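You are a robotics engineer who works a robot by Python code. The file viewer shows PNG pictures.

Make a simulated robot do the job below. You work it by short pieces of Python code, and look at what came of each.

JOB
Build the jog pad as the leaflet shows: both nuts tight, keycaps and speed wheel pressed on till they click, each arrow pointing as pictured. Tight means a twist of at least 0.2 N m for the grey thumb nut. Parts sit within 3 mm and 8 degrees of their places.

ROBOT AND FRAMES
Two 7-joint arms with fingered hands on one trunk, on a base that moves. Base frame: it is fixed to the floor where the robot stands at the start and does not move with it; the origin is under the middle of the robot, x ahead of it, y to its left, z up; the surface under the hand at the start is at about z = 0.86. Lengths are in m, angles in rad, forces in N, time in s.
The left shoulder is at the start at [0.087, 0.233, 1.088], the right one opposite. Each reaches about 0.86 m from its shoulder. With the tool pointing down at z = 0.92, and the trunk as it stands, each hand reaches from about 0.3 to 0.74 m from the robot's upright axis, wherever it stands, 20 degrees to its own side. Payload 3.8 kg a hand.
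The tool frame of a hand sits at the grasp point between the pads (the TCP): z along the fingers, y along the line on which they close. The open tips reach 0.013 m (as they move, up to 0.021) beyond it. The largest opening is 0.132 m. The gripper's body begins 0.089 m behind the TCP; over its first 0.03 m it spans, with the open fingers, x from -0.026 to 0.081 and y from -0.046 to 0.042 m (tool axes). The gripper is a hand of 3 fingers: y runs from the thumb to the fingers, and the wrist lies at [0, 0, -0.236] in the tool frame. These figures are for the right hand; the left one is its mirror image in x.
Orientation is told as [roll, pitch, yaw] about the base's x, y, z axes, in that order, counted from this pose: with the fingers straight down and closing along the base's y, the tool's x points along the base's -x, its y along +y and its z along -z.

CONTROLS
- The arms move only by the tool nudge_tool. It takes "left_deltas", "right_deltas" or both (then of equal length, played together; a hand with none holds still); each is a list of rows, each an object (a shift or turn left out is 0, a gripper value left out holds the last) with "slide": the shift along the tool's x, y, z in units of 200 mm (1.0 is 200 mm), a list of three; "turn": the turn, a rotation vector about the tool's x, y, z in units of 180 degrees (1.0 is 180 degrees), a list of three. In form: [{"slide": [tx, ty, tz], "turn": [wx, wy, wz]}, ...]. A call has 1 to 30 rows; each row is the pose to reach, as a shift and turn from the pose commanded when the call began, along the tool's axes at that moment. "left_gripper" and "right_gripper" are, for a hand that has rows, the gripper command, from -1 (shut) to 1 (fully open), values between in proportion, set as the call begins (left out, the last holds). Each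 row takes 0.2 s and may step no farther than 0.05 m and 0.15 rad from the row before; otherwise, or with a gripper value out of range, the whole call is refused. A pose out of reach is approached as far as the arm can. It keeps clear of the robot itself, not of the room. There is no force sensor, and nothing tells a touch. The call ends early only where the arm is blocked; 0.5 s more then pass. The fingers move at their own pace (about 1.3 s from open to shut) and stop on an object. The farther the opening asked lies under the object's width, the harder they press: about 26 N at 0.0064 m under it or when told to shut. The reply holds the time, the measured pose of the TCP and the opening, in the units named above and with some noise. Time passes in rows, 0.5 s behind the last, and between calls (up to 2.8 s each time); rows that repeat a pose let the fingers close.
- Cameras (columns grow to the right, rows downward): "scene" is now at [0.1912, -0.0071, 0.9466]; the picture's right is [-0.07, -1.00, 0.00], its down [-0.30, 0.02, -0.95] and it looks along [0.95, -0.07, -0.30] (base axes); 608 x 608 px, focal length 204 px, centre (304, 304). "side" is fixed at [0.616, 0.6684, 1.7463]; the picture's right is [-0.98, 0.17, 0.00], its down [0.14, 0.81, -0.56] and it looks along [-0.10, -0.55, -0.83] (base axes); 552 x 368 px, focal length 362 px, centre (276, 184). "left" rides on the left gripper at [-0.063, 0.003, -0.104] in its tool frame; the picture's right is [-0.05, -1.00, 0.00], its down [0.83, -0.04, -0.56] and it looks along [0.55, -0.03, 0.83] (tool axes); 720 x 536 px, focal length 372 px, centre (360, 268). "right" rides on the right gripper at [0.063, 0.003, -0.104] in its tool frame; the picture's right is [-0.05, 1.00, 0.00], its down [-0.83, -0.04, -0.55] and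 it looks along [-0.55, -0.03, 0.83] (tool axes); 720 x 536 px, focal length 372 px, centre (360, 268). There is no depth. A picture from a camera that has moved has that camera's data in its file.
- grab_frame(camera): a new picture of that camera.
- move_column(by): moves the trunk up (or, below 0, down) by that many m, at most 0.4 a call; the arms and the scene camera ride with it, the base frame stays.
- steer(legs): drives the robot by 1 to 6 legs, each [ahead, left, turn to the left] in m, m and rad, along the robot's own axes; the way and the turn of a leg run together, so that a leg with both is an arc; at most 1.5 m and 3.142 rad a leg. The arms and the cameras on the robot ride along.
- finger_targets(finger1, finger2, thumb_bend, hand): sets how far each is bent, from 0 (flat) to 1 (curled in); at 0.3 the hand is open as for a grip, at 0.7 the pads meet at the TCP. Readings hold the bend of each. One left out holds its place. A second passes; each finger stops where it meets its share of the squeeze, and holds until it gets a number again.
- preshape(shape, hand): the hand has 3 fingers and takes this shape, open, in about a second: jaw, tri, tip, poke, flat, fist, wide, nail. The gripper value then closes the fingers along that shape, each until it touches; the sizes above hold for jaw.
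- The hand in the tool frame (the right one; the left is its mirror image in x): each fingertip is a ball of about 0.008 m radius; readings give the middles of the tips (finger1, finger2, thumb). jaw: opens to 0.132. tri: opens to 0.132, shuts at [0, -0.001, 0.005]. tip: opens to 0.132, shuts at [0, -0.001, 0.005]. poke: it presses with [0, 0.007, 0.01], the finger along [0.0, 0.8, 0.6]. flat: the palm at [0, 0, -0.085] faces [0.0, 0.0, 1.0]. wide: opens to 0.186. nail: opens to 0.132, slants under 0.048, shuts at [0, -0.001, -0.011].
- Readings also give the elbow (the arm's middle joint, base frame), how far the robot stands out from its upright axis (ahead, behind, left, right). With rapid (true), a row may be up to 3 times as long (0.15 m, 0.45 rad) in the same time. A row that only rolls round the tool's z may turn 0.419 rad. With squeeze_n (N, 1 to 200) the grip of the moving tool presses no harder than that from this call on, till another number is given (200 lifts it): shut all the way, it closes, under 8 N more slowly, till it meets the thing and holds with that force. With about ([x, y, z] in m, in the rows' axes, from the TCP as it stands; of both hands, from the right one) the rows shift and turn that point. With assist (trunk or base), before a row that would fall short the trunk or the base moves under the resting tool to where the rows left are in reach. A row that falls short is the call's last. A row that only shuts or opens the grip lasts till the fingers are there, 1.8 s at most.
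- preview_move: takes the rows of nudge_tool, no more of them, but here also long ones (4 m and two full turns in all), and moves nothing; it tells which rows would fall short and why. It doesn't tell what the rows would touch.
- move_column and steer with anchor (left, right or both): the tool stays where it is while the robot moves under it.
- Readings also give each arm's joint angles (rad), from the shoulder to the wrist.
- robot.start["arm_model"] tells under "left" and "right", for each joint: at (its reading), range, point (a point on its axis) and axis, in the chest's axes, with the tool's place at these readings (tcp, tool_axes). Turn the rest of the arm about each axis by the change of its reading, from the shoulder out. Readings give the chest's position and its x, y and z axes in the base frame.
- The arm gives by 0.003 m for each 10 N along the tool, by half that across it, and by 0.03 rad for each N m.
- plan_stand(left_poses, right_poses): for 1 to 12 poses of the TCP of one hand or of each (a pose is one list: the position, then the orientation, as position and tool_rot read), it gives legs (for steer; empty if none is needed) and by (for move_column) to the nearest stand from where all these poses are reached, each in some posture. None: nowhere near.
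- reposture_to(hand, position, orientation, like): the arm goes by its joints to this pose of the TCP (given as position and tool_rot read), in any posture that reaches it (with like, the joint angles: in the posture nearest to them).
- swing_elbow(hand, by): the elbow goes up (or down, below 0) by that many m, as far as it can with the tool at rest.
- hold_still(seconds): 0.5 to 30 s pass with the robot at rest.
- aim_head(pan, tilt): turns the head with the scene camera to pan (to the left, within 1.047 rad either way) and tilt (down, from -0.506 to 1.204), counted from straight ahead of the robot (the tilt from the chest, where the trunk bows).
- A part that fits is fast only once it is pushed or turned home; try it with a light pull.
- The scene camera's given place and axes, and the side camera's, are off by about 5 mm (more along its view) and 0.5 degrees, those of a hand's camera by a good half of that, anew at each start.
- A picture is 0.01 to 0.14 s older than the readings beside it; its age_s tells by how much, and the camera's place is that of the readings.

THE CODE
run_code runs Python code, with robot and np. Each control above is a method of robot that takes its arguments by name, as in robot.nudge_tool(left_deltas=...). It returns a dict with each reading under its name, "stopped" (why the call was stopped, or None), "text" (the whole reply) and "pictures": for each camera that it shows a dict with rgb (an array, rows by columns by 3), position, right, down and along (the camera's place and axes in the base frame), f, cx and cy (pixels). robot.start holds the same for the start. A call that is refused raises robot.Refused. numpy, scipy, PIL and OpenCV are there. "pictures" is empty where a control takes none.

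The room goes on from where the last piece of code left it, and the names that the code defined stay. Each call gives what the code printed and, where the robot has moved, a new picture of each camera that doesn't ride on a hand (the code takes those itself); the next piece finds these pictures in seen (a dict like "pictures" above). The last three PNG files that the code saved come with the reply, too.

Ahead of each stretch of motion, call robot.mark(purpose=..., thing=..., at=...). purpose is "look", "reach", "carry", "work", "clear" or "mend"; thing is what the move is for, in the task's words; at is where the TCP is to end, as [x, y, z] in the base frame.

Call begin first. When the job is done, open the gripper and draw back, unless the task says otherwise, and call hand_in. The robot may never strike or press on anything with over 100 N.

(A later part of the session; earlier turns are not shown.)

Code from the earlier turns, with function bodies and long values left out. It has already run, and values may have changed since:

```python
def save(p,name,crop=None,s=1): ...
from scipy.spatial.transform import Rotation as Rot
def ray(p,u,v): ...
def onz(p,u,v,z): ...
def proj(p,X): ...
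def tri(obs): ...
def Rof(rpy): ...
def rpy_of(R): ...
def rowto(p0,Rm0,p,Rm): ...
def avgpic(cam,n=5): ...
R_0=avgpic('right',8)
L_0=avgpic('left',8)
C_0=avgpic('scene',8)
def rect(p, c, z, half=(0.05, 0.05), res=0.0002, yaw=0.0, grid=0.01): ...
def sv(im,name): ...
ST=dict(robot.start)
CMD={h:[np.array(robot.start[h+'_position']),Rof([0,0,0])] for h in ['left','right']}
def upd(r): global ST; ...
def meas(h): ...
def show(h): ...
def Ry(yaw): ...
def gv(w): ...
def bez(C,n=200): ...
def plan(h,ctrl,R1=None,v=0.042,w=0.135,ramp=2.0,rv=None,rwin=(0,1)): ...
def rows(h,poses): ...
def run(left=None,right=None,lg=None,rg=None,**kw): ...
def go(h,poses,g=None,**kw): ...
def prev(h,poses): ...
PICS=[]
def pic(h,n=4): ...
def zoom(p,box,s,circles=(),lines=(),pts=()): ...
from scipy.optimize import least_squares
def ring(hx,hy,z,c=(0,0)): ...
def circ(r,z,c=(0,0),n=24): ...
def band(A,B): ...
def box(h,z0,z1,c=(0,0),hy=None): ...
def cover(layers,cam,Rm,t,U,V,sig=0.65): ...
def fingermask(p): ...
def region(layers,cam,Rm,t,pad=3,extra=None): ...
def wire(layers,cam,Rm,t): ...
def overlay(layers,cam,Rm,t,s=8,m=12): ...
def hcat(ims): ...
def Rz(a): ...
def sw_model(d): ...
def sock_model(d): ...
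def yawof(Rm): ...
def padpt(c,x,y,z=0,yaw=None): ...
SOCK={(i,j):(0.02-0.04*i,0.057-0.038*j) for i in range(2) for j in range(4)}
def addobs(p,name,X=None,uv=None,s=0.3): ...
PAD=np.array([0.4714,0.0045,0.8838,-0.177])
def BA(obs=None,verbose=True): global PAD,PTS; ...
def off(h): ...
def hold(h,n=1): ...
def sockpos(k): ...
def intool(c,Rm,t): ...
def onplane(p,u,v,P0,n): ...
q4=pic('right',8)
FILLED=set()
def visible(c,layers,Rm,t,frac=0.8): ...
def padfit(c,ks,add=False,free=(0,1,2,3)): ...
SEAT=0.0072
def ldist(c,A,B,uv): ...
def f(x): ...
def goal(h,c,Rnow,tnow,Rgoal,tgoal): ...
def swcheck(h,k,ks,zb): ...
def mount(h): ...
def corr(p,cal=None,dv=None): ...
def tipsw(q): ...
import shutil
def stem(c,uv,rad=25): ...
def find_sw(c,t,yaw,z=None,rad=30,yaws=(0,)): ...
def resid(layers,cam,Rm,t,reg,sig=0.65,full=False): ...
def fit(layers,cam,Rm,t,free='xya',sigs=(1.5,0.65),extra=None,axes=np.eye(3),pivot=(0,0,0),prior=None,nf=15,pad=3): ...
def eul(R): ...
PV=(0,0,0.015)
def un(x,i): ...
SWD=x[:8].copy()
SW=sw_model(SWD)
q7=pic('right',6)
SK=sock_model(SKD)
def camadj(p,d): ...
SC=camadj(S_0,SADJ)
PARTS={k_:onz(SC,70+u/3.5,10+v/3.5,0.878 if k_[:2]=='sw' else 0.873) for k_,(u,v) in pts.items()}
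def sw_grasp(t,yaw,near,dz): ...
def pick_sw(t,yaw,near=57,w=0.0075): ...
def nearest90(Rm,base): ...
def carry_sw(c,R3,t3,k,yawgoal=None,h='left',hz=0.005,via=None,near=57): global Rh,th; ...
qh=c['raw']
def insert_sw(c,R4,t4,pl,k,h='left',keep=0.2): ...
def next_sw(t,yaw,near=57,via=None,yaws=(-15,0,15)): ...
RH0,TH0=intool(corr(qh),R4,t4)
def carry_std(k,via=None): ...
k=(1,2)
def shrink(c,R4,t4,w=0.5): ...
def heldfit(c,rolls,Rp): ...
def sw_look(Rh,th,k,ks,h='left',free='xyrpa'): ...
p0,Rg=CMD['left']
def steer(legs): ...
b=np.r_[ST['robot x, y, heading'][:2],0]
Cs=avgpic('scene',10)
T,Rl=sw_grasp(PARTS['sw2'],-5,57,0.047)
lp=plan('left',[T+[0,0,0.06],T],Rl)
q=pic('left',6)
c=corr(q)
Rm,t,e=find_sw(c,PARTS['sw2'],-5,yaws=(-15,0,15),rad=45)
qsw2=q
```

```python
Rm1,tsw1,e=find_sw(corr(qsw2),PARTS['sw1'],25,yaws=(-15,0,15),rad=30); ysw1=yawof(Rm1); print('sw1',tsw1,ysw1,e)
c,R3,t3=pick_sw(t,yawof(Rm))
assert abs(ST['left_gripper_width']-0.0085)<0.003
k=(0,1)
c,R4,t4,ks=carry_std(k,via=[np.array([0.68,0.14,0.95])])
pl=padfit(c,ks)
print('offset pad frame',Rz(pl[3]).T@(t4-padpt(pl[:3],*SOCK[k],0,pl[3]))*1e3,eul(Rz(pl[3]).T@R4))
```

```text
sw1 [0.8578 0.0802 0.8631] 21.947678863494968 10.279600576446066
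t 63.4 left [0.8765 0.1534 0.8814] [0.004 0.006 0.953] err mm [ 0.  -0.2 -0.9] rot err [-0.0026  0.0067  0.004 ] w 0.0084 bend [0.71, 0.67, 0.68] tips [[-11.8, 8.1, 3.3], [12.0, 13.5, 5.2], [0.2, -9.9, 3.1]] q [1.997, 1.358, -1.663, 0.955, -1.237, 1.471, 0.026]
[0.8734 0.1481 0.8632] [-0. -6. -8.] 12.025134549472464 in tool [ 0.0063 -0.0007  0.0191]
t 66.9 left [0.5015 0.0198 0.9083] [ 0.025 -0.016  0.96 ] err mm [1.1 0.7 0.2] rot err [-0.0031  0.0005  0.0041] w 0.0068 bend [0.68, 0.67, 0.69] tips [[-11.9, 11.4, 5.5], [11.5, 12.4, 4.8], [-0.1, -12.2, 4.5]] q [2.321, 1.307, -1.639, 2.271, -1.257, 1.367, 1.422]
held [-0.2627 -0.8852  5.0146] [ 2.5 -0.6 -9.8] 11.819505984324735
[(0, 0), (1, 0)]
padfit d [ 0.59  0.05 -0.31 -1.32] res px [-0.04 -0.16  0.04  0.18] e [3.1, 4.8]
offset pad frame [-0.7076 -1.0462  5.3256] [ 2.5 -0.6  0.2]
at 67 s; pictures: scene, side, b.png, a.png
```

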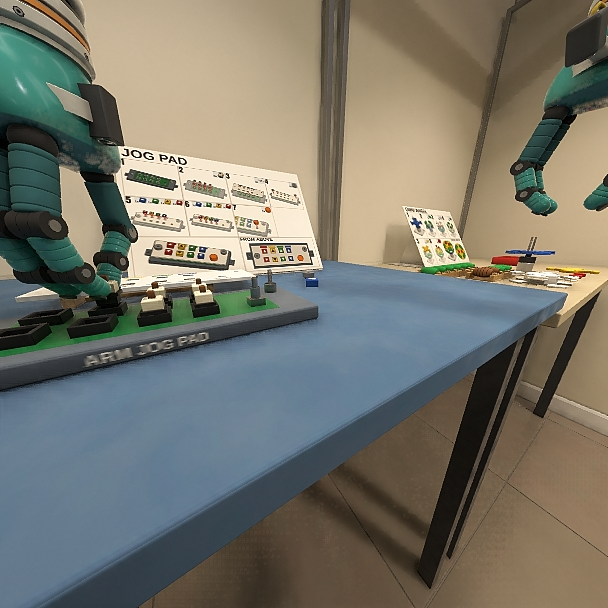

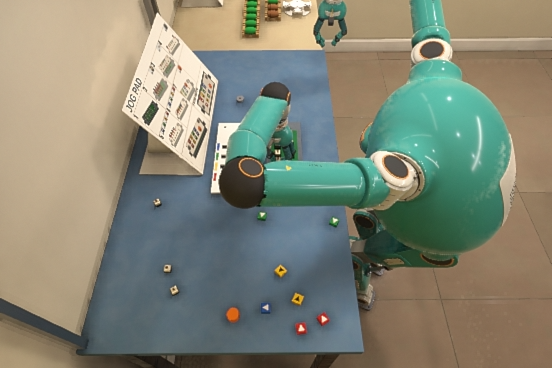

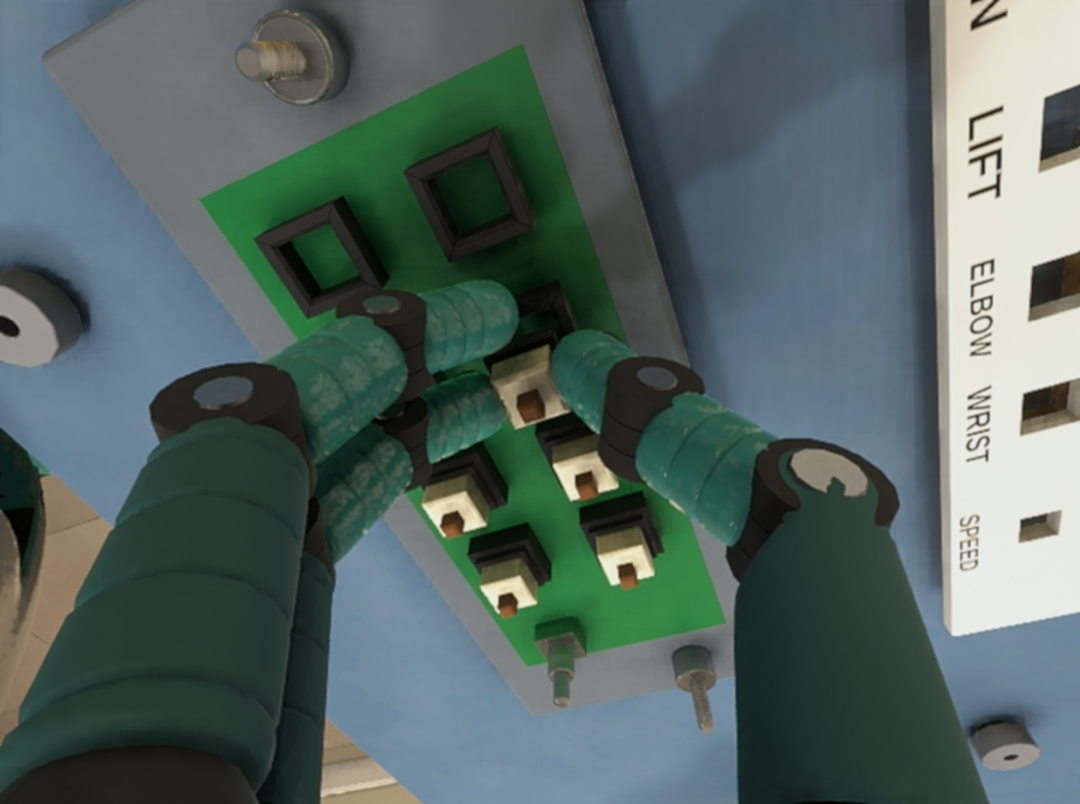

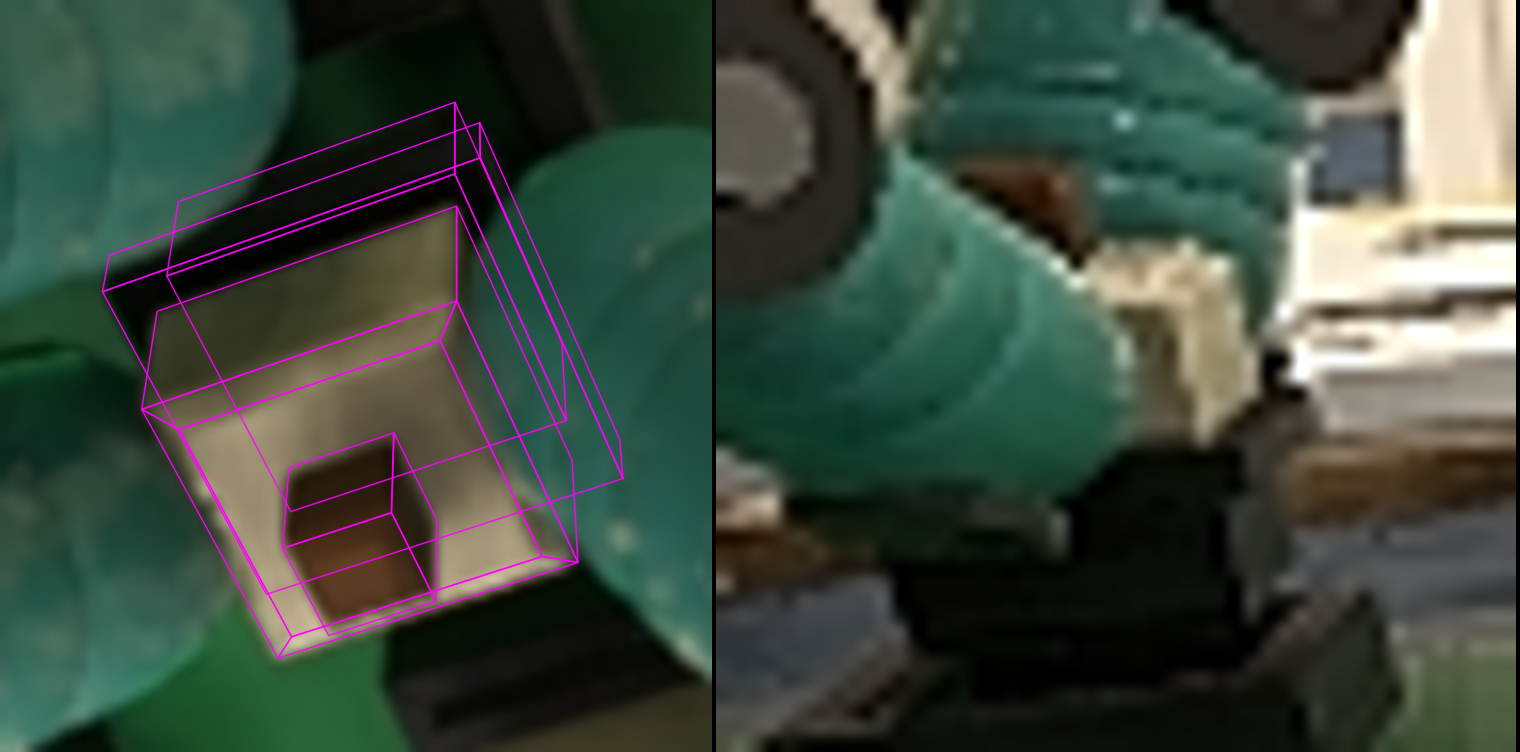

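```python
def xf(layers,Rm,t): return [[F@Rm.T+t for F in L] for L in layers]
I3=np.eye(3);Z3=np.zeros(3)
SWTOP=[box(SWD[2]*1e-3,SWD[1]*1e-3,SWD[3]*1e-3)]+SW[2:]
def unit(pl,kk):
    L=xf(SK,Rz(pl[3]),padpt(pl[:3],*SOCK[kk],0,pl[3]))
    if kk in FILLED: L+=xf(SWTOP,Rz(pl[3]),padpt(pl[:3],*SOCK[kk],-SEAT,pl[3]))
    return L
def camfit(cam,units,d0=np.zeros(6),sigs=(2.0,1.0,0.6),pri=(4,4,4,9,9,9)):
    d=d0.copy(); cam['fm']=fingermask(cam)
    for sig in sigs:
        regs=[region(L,camadj(cam,d),I3,Z3,pad=int(2+1.5*sig)) for L in units]
        f=lambda x:np.concatenate([resid(L,camadj(cam,d+x),I3,Z3,r,sig) for L,r in zip(units,regs) if len(r[0])>100]+[(d+x)/np.array(pri)*25])
        s=least_squares(f,np.zeros(6),max_nfev=10,loss='soft_l1',f_scale=15,xtol=1e-3,x_scale=np.array([1,1,1,3,3,3.])); d=d+s.x
    return d,float(np.sqrt(np.mean(s.fun**2)))
Cs=avgpic('scene',10)
units=[unit(pl,kk) for kk in [(1,0),(1,1),(0,0),(1,2),(1,3)]]
dS,e=camfit(Cs,units); print(dS,e); cs=camadj(Cs,dS)
tn=padpt(pl[:3],*SOCK[k],0,pl[3]); Rp=Rz(pl[3])
sv(zoom(cs,(0,270,230,355),7,lines=sum([wire(L,cs,I3,Z3) for L in units],[])+wire(SW,cs,R4,t4)+wire(SK[1:],cs,Rp,tn)),'a.png')
```

```text
[ 2.0509 -6.1538 -4.2828  8.3282 -0.2399 10.9753] 18.81037109457617
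at 67 s; pictures: a.png
```

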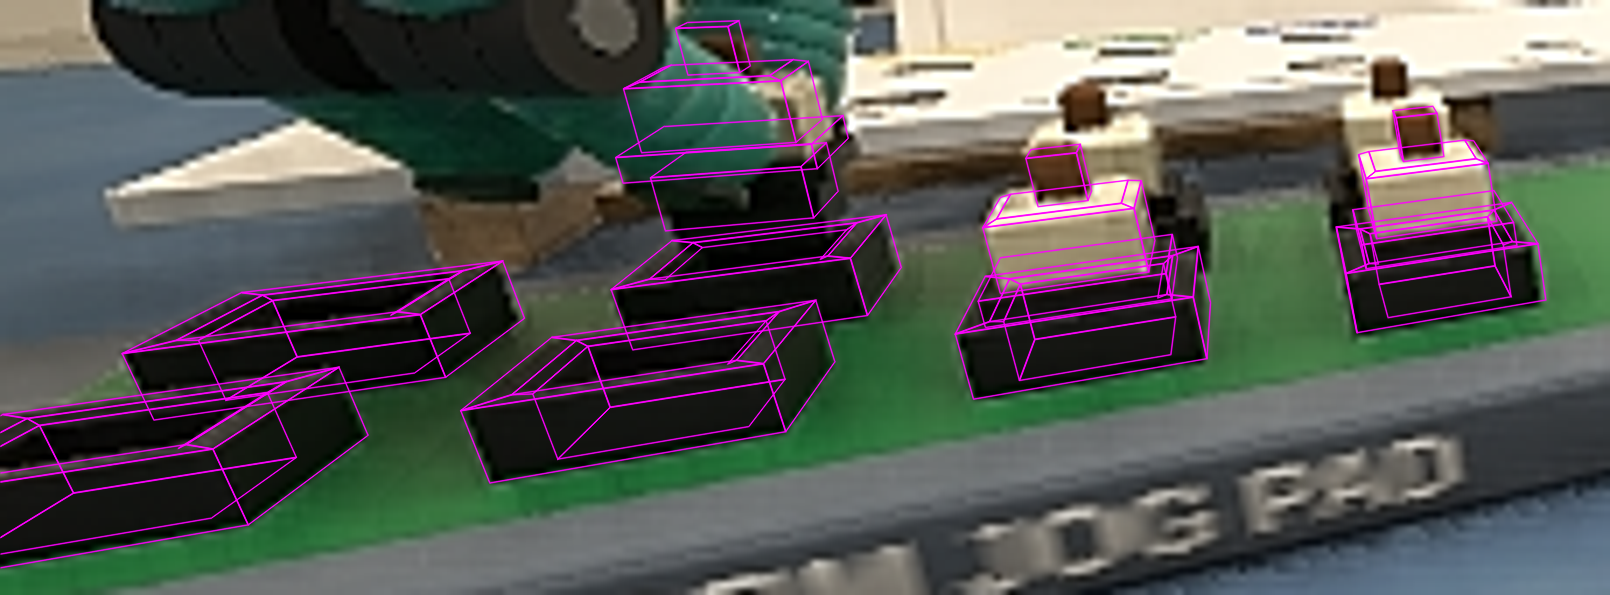

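```python
def fit2(layers,views,Rm,t,free='xyzrpa',sigs=(1.0,0.6),pivot=PV,pad=3):
    # views: (cam, layers drawn before the part, weight)
    idx=['xyzrpa'.index(c_) for c_ in free]; t=np.array(t,float); pv=np.array(pivot,float)
    def ap(dx):
        v=np.zeros(6);v[idx]=dx; Rn=Rot.from_rotvec(np.radians(v[3:])*3).as_matrix()@Rm
        return Rn,t+v[:3]*1e-3+Rm@pv-Rn@pv
    for sig in sigs:
        regs=[region(layers,cam,Rm,t,pad=pad) for cam,_,_ in views]
        def f(dx):
            L=xf(layers,*ap(dx)); return np.concatenate([w*resid(b+L,cam,I3,Z3,r,sig) for (cam,b,w),r in zip(views,regs)])
        s=least_squares(f,np.zeros(len(idx)),max_nfev=15,loss='soft_l1',f_scale=15,xtol=1e-3,x_scale=0.5); Rm,t=ap(s.x)
    return Rm,t,float(np.sqrt(np.mean(s.fun**2)))
ray_=(t4+[0,0,0.015]-c['position']);ray_/=-ray_[2]
R5,t5,e=fit2(SW,[(c,[],1),(cs,xf(SK,Rp,tn),1)],R4,t4+ray_*0.0016)
print('foot',(Rp.T@(t5-tn)*1e3).round(2),eul(Rp.T@R5),e,'in tool',intool(c,R5,t5)[1])
u,v=proj(cs,tn+[0,0,0.01])
sv(hcat([overlay(SW,c,R5,t5),zoom(cs,(u-30,v-25,u+30,v+20),16,lines=wire(SW,cs,R5,t5)+wire(SK[1:],cs,Rp,tn))]),'a.png')
```

```text
foot [-1.22 -2.05  3.62] [ 2.5 -0.5  0.1] 14.732066762782983 in tool [ 0.0068 -0.001   0.02  ]
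at 67 s; pictures: a.png
```

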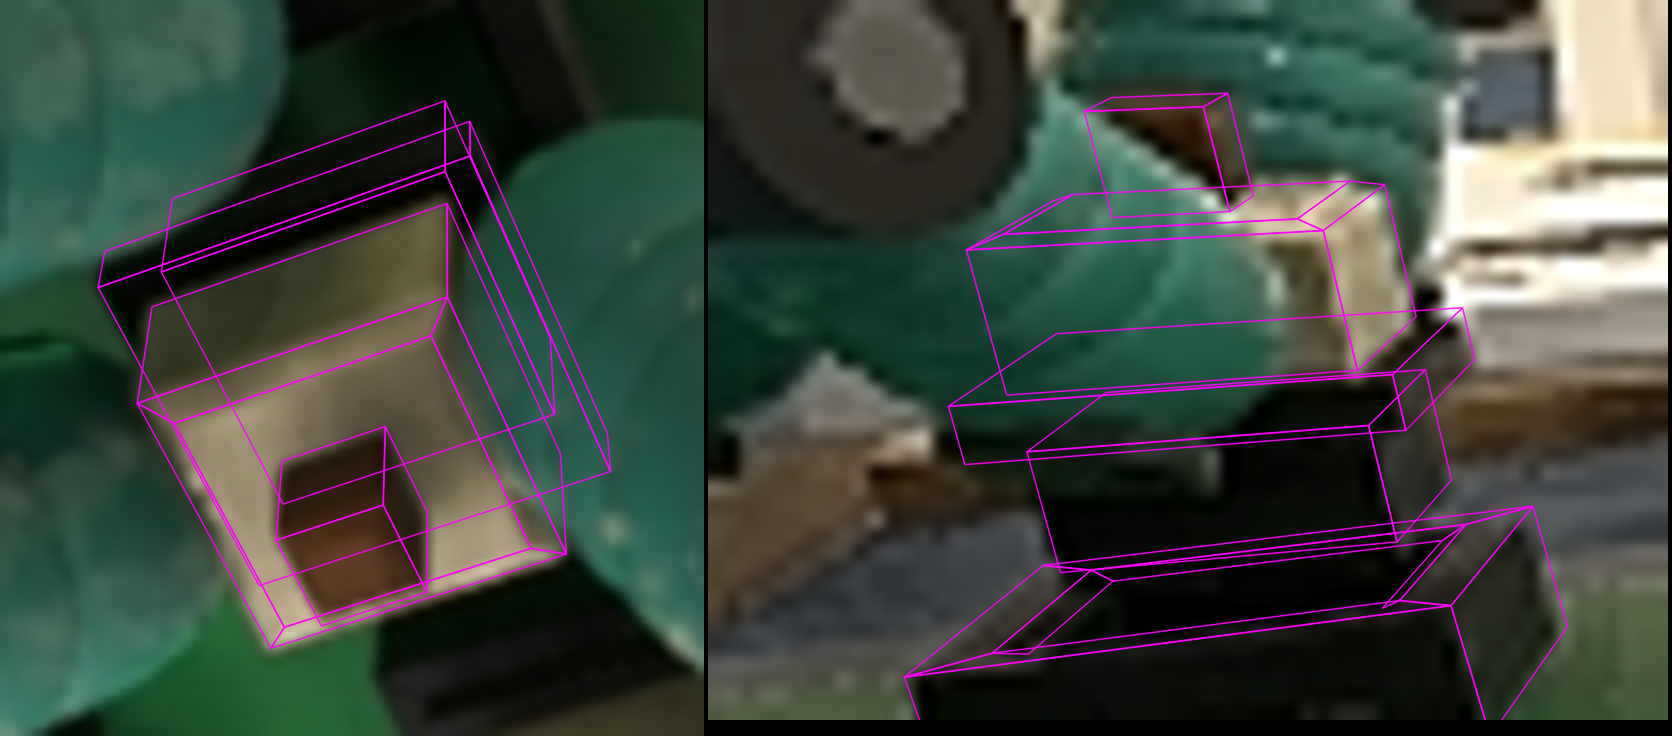

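```python
RH1,TH1=intool(c,R5,t5)
def look2(Rh,th,k,ks,h='left',refs=None):
    global dS
    q=pic(h,6); c=corr(q); pl=padfit(c,ks); tn=padpt(pl[:3],*SOCK[k],0,pl[3]); Rp=Rz(pl[3])
    Cs=avgpic('scene',8); refs=refs or [kk for kk in [(1,0),(1,1),(0,0),(1,2),(1,3)] if kk!=k]
    dS,e0=camfit(Cs,[unit(pl,kk) for kk in refs],d0=dS,sigs=(1.0,0.6)); cs=camadj(Cs,dS)
    R5,t5,e=fit2(SW,[(c,[],1),(cs,xf(SK,Rp,tn),1)],c['R']@Rh,c['tcp']+c['R']@th)
    print('foot',(Rp.T@(t5-tn)*1e3).round(2),eul(Rp.T@R5),round(e,1),round(e0,1),'in tool',intool(c,R5,t5)[1])
    u,v=proj(cs,tn+[0,0,0.008])
    sv(hcat([overlay(SW,c,R5,t5),zoom(cs,(u-35,v-25,u+35,v+22),14,lines=wire(SW,cs,R5,t5)+wire(SK[1:],cs,Rp,tn))]),'a.png')
    return c,pl,R5,t5,Rp.T@(t5-tn)
def to_mouth(c,pl,R5,t5,k,h='left',keep=0.3):
    Rs=Rz(nearest90(R5,pl[3])); Rgoal=Rot.from_rotvec(keep*Rot.from_matrix(R5@Rs.T).as_rotvec()).as_matrix()@Rs
    pg,Rg=goal(h,c,R5,t5,Rgoal,padpt(pl[:3],*SOCK[k],0.0013,pl[3])); go(h,plan(h,[pg],Rg,v=0.006,w=0.07,ramp=0))
def go_in(pl,foot,h='left'):
    p0,Rg=CMD[h]; dl=-Rz(pl[3])@np.r_[foot[:2],0]
    go(h,[(p0+dl-[0,0,dz],Rg) for dz in [0.0005,0.002,0.004,0.006,foot[2]+0.0062]]); show(h)
to_mouth(c,pl,R5,t5,k)
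c,pl,R5,t5,foot=look2(RH1,TH1,k,ks)
if np.abs(foot[:2]).max()<0.0008:
    Rh,th=intool(c,R5,t5); go_in(pl,foot); shutil.copy('a.png','b.png'); c,pl,R5,t5,foot=look2(Rh,th,k,ks)
```

```text
padfit d [ 0.02 -0.68 -0.85  1.48] res px [ 0.15  0.13 -0.17 -0.13] e [3.0, 5.9]
foot [0.4  0.63 1.71] [ 0.1 -1.8  0.6] 13.4 18.7 in tool [ 0.0069 -0.001   0.0201]
t 69.1 left [0.503  0.0212 0.8995] [0.018 0.01  0.954] err mm [1.3 0.3 1.9] rot err [ 0.0003 -0.0016 -0.0002] w 0.0072 bend [0.68, 0.67, 0.68] tips [[-11.9, 11.3, 5.1], [11.6, 13.1, 4.5], [-0.2, -11.9, 3.3]] q [2.292, 1.33, -1.641, 2.288, -1.288, 1.332, 1.405]
padfit d [ 0.27 -0.04 -1.27  1.52] res px [ 0.17  0.12 -0.19 -0.1 ] e [3.4, 6.6]
foot [-0.08  0.29 -5.6 ] [ 3.6 -1.2  0.5] 11.6 18.9 in tool [ 0.006  -0.0006  0.0199]
at 69 s; pictures: scene, side, b.png, a.png
```

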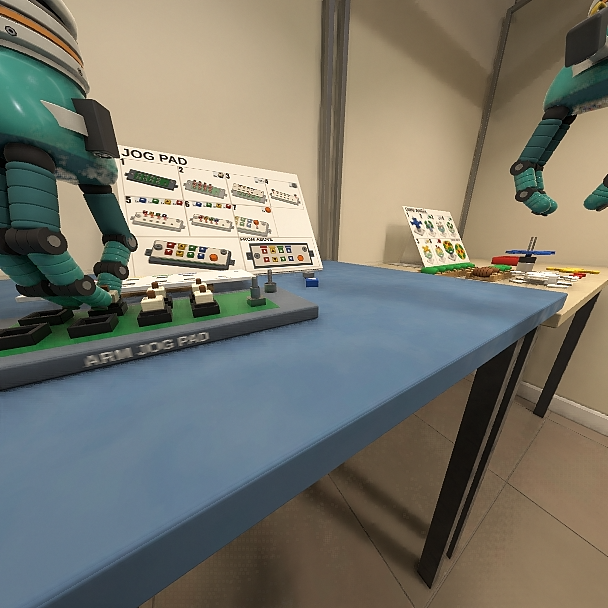

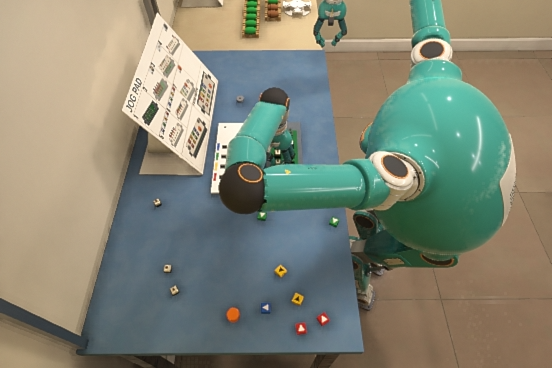

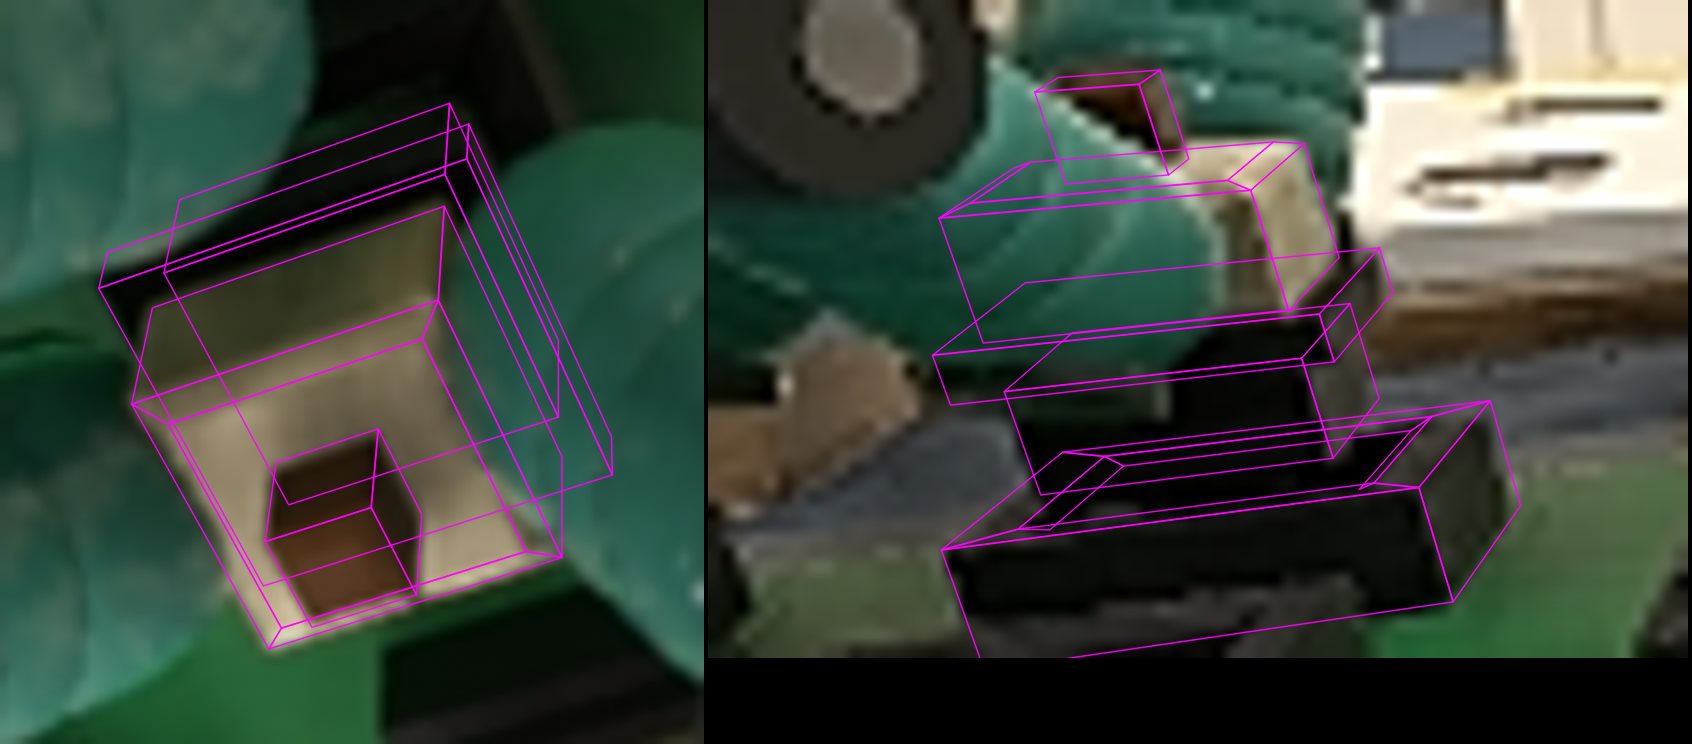

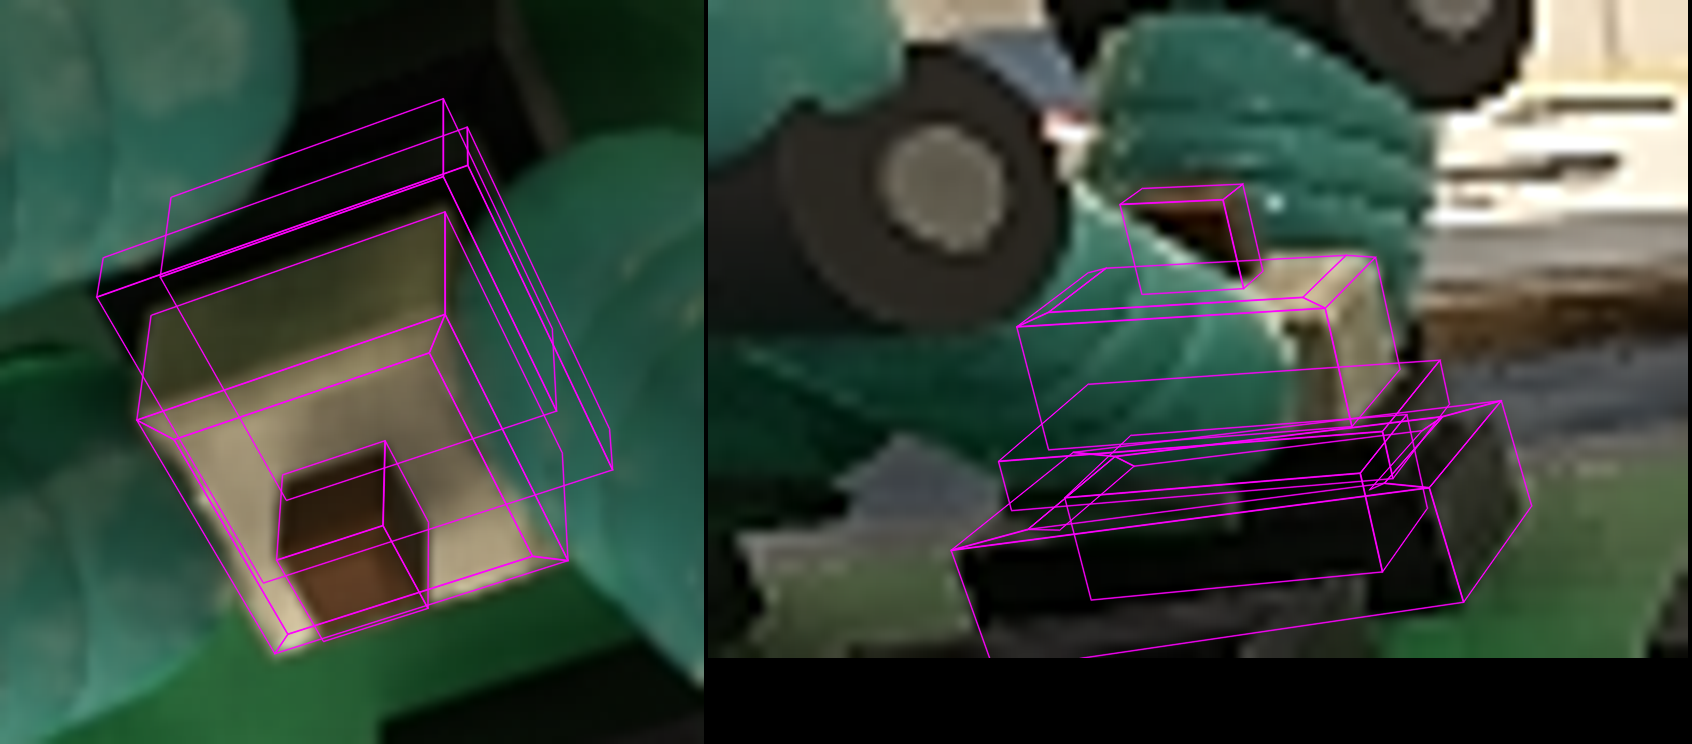

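```python
from scipy.ndimage import map_coordinates
def edgepts(c,A,B,chan,n=30,w=6,check=None,mincon=20):
    # subpixel edge points along the projected segment A-B; chan rises toward the left normal side
    out=[]; s=np.arange(-w,w+.01,0.5)
    a,b=proj(c,A),proj(c,B)
    if 'fm' not in c: c['fm']=fingermask(c)
    for f_ in np.linspace(0.03,0.97,n):
        X=A+(B-A)*f_
        if (X-c['position'])@c['along']<0.03: continue
        p=proj(c,X); e=proj(c,X+(B-A)*1e-3)-p; e/=np.linalg.norm(e); nn=np.array([-e[1],e[0]])
        if not(w+3<p[0]<c['rgb'].shape[1]-w-3 and w+3<p[1]<c['rgb'].shape[0]-w-3): continue
        G=p[None,None]+s[:,None,None]*nn+np.array([-1.5,0,1.5])[None,:,None]*e-.5
        if map_coordinates(c['fm'].astype(float),[G[...,1],G[...,0]],order=0).any(): continue
        pr=map_coordinates(chan,[G[...,1],G[...,0]],order=1).mean(1)
        lo,hi=pr[:4].mean(),pr[-4:].mean()
        if abs(hi-lo)<mincon: continue
        if check is not None:
            cols=[np.array([map_coordinates(c['rgb'][...,i].astype(float),[G[sl,:,1],G[sl,:,0]],order=1).mean() for i in range(3)]) for sl in (slice(0,4),slice(-4,None))]
            if not check(*cols): continue
        y=(pr-lo)/(hi-lo)-.5; ix=np.nonzero((y[:-1]<0)&(y[1:]>=0))[0]
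        if len(ix)!=1: continue
        i=ix[0]; out.append((f_,p+nn*(s[i]+0.5*(-y[i])/(y[i+1]-y[i])),nn))
    return out
PCB=np.array([-41.,39,-125,80,-7.5])
def pcbcorn(P_): x0,x1,y0,y1,z=np.array(P_)*1e-3; return np.array([[x0,y0,z],[x1,y0,z],[x1,y1,z],[x0,y1,z]])
def isgg(a,b):
    g=lambda v:v[1]>1.6*v[0] and v[1]>1.35*v[2] and v[1]>45; gr=lambda v:v.max()<1.35*v.min() and v.min()>55
    return (g(a) and gr(b)) or (g(b) and gr(a))
def pcbobs(c,pl,P_,w=6):
    I=c['rgb'].astype(float); ch=I[...,1]-I[...,0]; C=pcbcorn(P_); W=C@Rz(pl[3]).T+pl[:3]
    return [(i,f_,uv,nn) for i in range(4) for f_,uv,nn in edgepts(c,W[i],W[(i+1)%4],ch,n=60 if i%2 else 30,w=w,check=isgg)]
def pcbres(c,pl,P_,ob):
    W=pcbcorn(P_)@Rz(pl[3]).T+pl[:3]
    return np.array([(proj(c,W[i]+(W[(i+1)%4]-W[i])*f_)-uv)@nn for i,f_,uv,nn in ob])
data=[]
for p_,ks_ in [(R_0,[(0,1),(1,1),(0,2),(1,2),(0,3),(1,3)]),(q4,[(1,3),(1,2),(1,1),(0,0)]),(q7,[(1,2),(0,2)]),(qh,[(0,1),(1,0)]),(L_0,[(0,0),(1,0),(0,1),(1,1),(0,2),(1,2)])]:
    cc=corr(p_); F0=set(FILLED); FILLED.clear(); pl_=padfit(cc,ks_); FILLED.update(F0); data.append((cc,pl_))
for w in [12,6]:
    obs_=[pcbobs(cc,pl_,PCB,w) for cc,pl_ in data]
    s=least_squares(lambda d:np.concatenate([pcbres(cc,pl_,PCB+d,o) for (cc,pl_),o in zip(data,obs_)]),np.zeros(5),loss='soft_l1',f_scale=0.5); PCB=PCB+s.x; print(PCB,[len(o) for o in obs_],np.sqrt(np.mean(s.fun**2)))
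FILLED.add(k)
RH0=Rot.from_matrix([RH0,RH1]).mean().as_matrix(); TH0=np.array([0.0063,-0.0008,0.0199])
t,yw,e=next_sw(tsw1,ysw1,near=75,via=[np.array([0.68,0.15,0.96])],yaws=(0,))
assert e<13
c,R3,t3=pick_sw(t,yw,near=75)
```

```text
padfit d [ 0.31 -0.19  0.16 -0.56] res px [ 0.05  0.02 -0.07 -0.01  0.05  0.02 -0.05  0.    0.09  0.   -0.06 -0.04] e [4.4, 3.8, 3.8, 3.2, 3.7, 3.0]
padfit d [-0.09  0.14  0.27  0.8 ] res px [ 0.12 -0.06 -0.07 -0.04 -0.15  0.01  0.11  0.11] e [2.9, 3.3, 3.4, 4.1]
padfit d [ 0.3   0.19  0.18 -0.05] res px [ 0.01  0.01 -0.02 -0.01] e [2.7, 3.4]
padfit d [ 0.15 -0.29  0.49 -0.89] res px [-0.01 -0.09  0.01  0.08] e [3.2, 3.8]
padfit d [ 0.25 -0.14 -0.26  0.65] res px [ 0.12 -0.08 -0.    0.1   0.07 -0.12 -0.08  0.09 -0.05 -0.06 -0.07  0.1 ] e [3.7, 4.2, 3.8, 4.2, 3.7, 3.9]
[ -42.0521   42.0339 -124.2834   80.0637   -8.1851] [116, 78, 49, 55, 106] 0.4708694646182571
[ -42.0085   41.9059 -124.2165   80.0006   -8.1286] [149, 100, 68, 82, 110] 0.36906699944543925
t 73.2 left [0.8576 0.0854 0.9089] [ 0.001 -0.002  1.554] err mm [ 0.9 -0.7 -1.2] rot err [0.002  0.001  0.0016] w 0.024 bend [0.62, 0.62, 0.63] tips [[-11.6, 20.6, 4.6], [12.8, 21.4, 5.5], [0.3, -22.2, 4.6]] q [2.11, 1.253, -1.714, 0.963, -1.222, 1.51, 0.754]
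[0.8557 0.0789 0.8631] 21.324769580749873 9.379547324465076
t 75.8 left [0.8553 0.0842 0.8821] [ 0.003 -0.001  1.545] err mm [ 0.6 -0.6 -0.2] rot err [0.0011 0.003  0.0034] w 0.0082 bend [0.72, 0.67, 0.68] tips [[-11.6, 5.3, 3.5], [11.8, 12.4, 4.8], [-0.1, -11.1, 2.6]] q [2.065, 1.255, -1.712, 0.998, -1.225, 1.454, 0.764]
[0.8548 0.0797 0.8632] [-1.3 -5.6 25.7] 7.555236374070237 in tool [ 0.0051 -0.0002  0.0191]
at 76 s; pictures: scene, side, b.png, a.png
```

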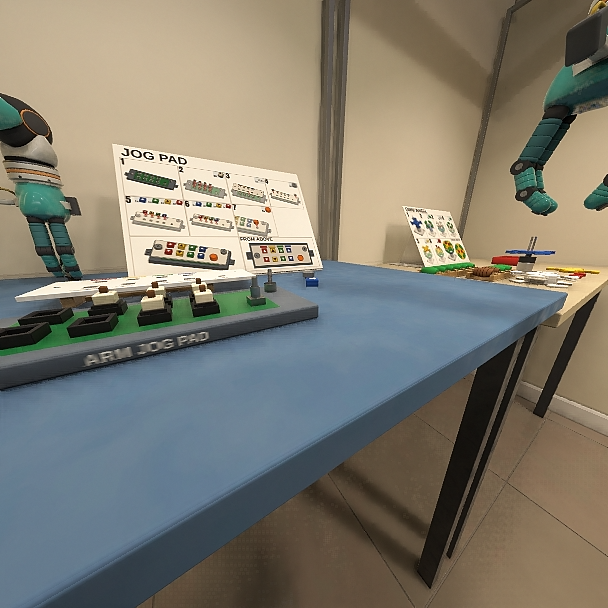

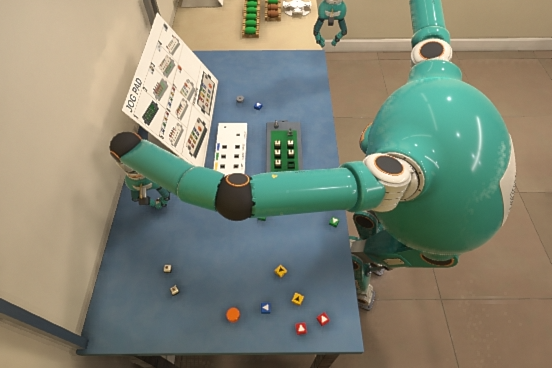

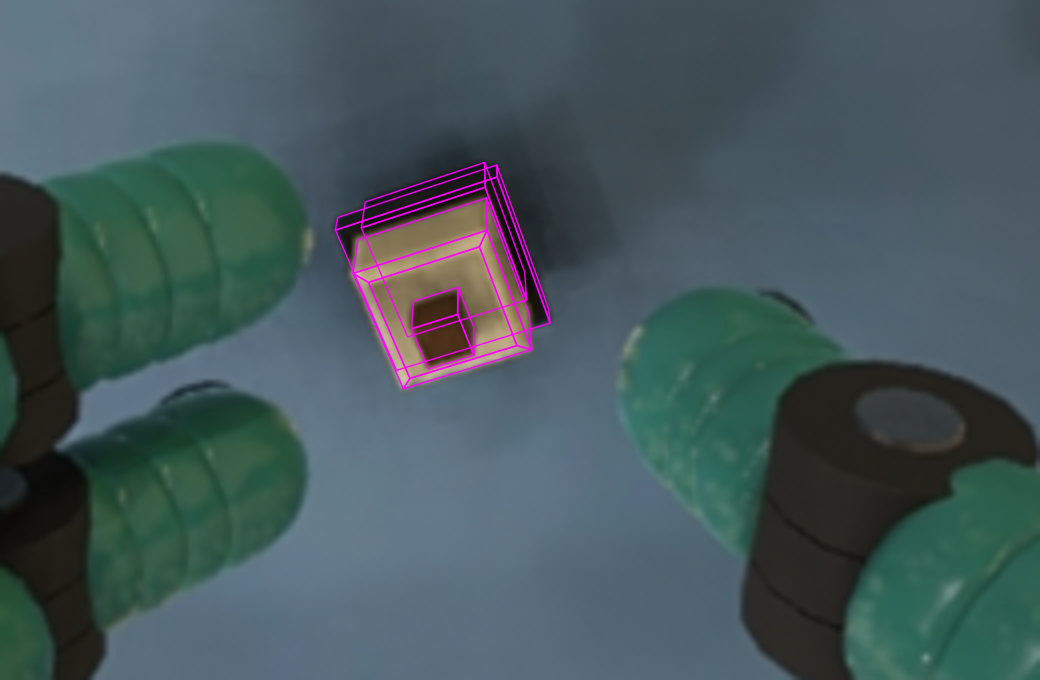

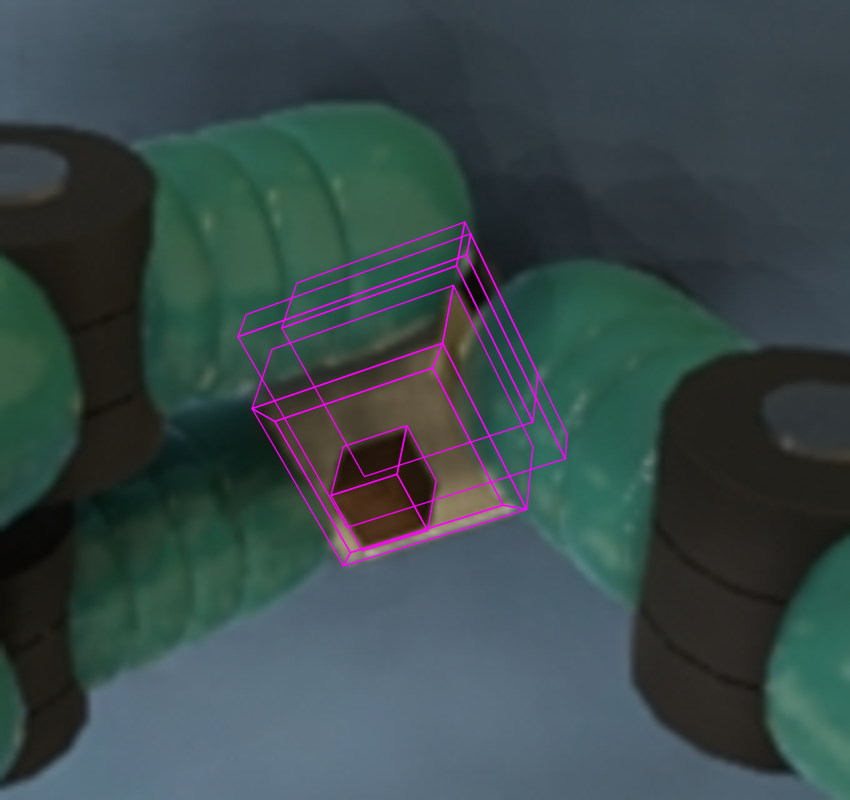

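```python
PCB=np.array([-42.,42,-124.2,80,-8.1])
def padfit(c,ks=(),add=False,p0=None):
    pl=PAD.copy() if p0 is None else p0.copy(); pb=pl.copy(); so=[]
    for it,w in enumerate([12,6]):
        ob=pcbobs(c,pl,PCB,w)
        if it==1:
            for kk in ks:
                if kk in FILLED: continue
                _,t,e=fit(SK,c,Rz(pl[3]),padpt(pl[:3],*SOCK[kk],0,pl[3]),'xy',sigs=(0.9,0.65))
                if e<4.5: so.append((kk,proj(c,t)))
        def f(d):
            p=pb+d*1e-3
            return np.r_[pcbres(c,p,PCB,ob)/0.8,np.ravel([(proj(c,padpt(p[:3],*SOCK[kk],0,p[3]))-uv)/0.15 for kk,uv in so]),d/[2,2,1,3]]
        s=least_squares(f,np.zeros(4),loss='soft_l1',f_scale=1.5); pl=pb+s.x*1e-3
    print('padfit d',s.x.round(2),'edges',[sum(o[0]==i for o in ob) for i in range(4)],'rms px',np.sqrt(np.mean((s.fun[:len(ob)]*.8)**2)).round(2),'sock',len(so),(s.fun[len(ob):-4]*.15).round(2))
    return pl
def carry2(k,via=None,hz=0.004):
    c=corr(PICS[-1]); R3=c['R']@RH0; t3=c['tcp']+c['R']@TH0
    rel=yawof(R3)-np.degrees(rpy_of(CMD['left'][1])[2]); yg=PAD[3]+np.pi/2*round((np.radians(57+rel)-PAD[3])/(np.pi/2))
    pg,Rg=goal('left',c,R3,t3,Rz(yg),sockpos(k)+[0,0,hz])
    robot.mark(purpose='carry',thing='switch',at=(pg-[0,0,hz+SEAT]).tolist()); p0=CMD['left'][0]
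    ps=plan('left',[p0+[0,0,0.09]]+(via or [])+[pg+[0,0,0.085],pg],Rg,v=0.038,ramp=2.5,rwin=(0.05,0.93))
    tx=prev('left',ps); assert 'every row' in tx,tx
    go('left',ps); show('left')
k=(1,1); ks=[(0,0),(1,0)]
carry2(k,via=[np.array([0.68,0.15,0.95])])
c,pl,R5,t5,foot=look2(RH0,TH0,k,ks)
```

```text
t 79.3 left [0.4623 0.0273 0.9103] [0.022 0.006 0.956] err mm [ 0.3 -0.3  1.8] rot err [-0.0023  0.0026  0.0006] w 0.0069 bend [0.68, 0.67, 0.68] tips [[-12.5, 11.3, 5.1], [12.1, 12.7, 5.7], [0.3, -13.2, 4.2]] q [2.351, 1.295, -1.625, 2.386, -1.248, 1.318, 1.546]
padfit d [ 0.77 -0.15 -0.89  1.33] edges [10, 35, 22, 44] rms px 0.1 sock 2 [ 0.14 -0.01 -0.01  0.04]
foot [-0.42 -0.2   4.22] [-1.9  0.1  0.7] 13.1 20.5 in tool [ 0.0064 -0.0012  0.0206]
at 79 s; pictures: scene, side, a.png
```

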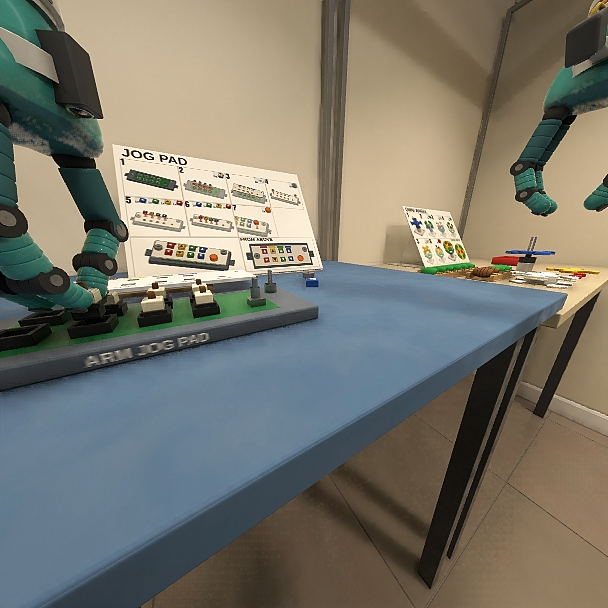

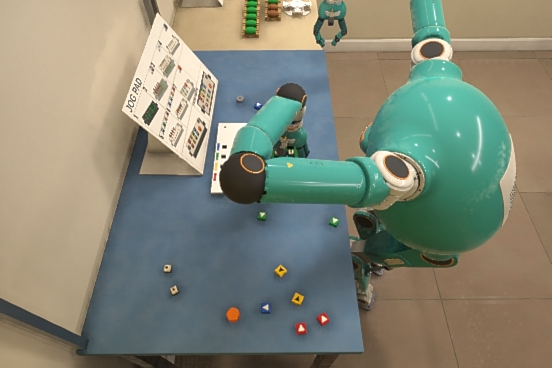

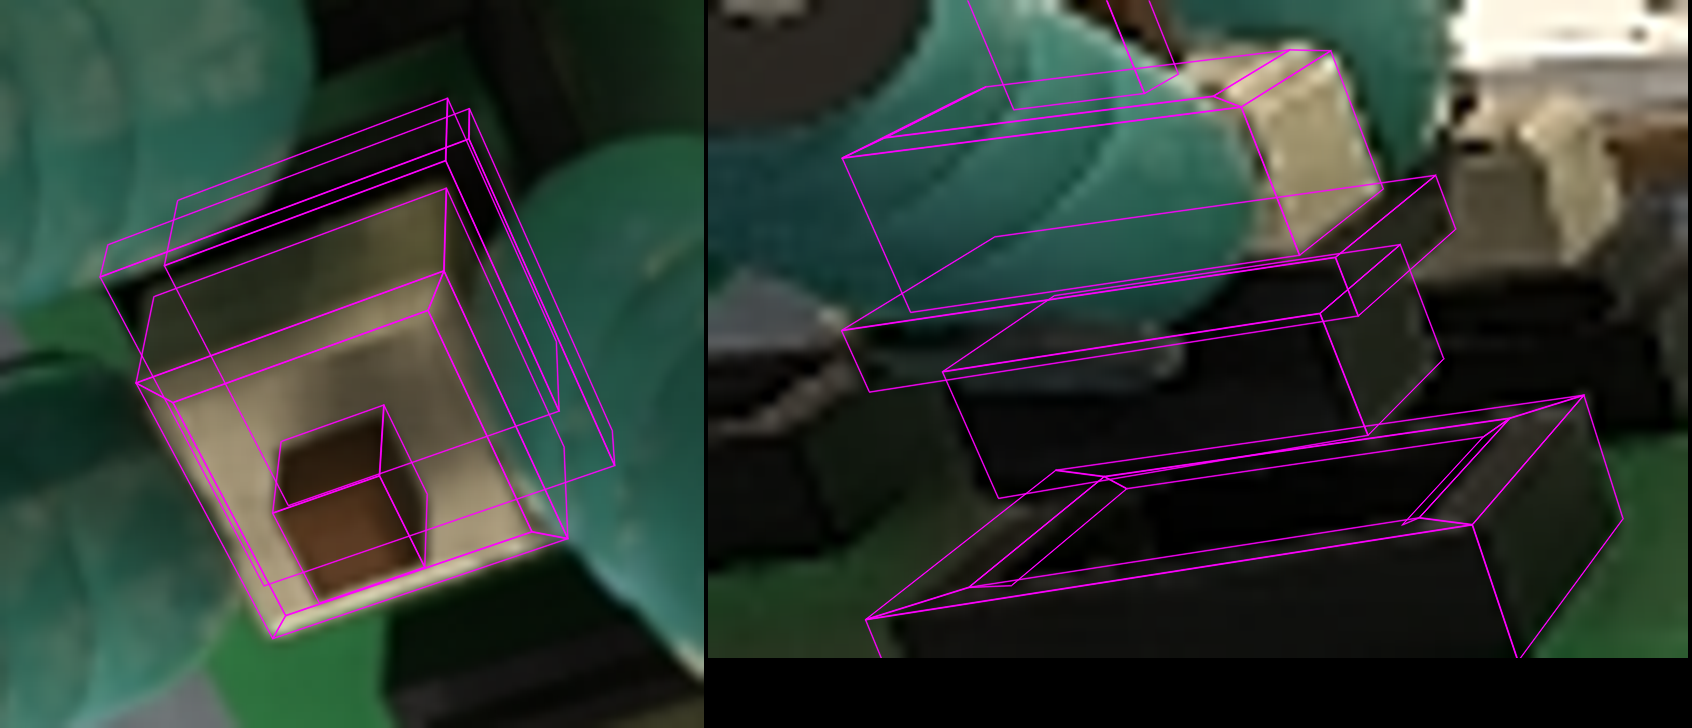

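```python
def go_in(pl,foot,h='left'):
    p0,Rg=CMD[h]; dl=-Rz(pl[3])@np.r_[foot[:2],0]; z=foot[2]
    zs=[z_ for z_ in [0.002,0.0005,-0.001,-0.003,-0.0058] if z_<z-0.0004]
    go(h,[(p0+dl+[0,0,z_-z],Rg) for z_ in zs]); show(h)
Rh,th=intool(c,R5,t5); go_in(pl,foot); c,pl,R5,t5,foot=look2(Rh,th,k,ks)
```

```text
t 80.8 left [0.4631 0.0269 0.8999] [0.025 0.005 0.957] err mm [ 0.6 -0.8  1.4] rot err [0.0003 0.0044 0.0016] w 0.0064 bend [0.69, 0.67, 0.68] tips [[-12.5, 11.3, 5.1], [12.1, 12.7, 5.7], [-0.5, -13.5, 4.6]] q [2.328, 1.288, -1.635, 2.389, -1.278, 1.306, 1.553]
padfit d [ 0.51  0.48 -1.38  2.01] edges [9, 33, 22, 44] rms px 0.32 sock 2 [-0.07 -0.13  0.21 -0.08]
foot [-0.04 -0.22 -5.58] [-0.7  0.8  0.6] 12.3 21.8 in tool [ 0.0062 -0.0007  0.0208]
at 81 s; pictures: scene, side, a.png
```

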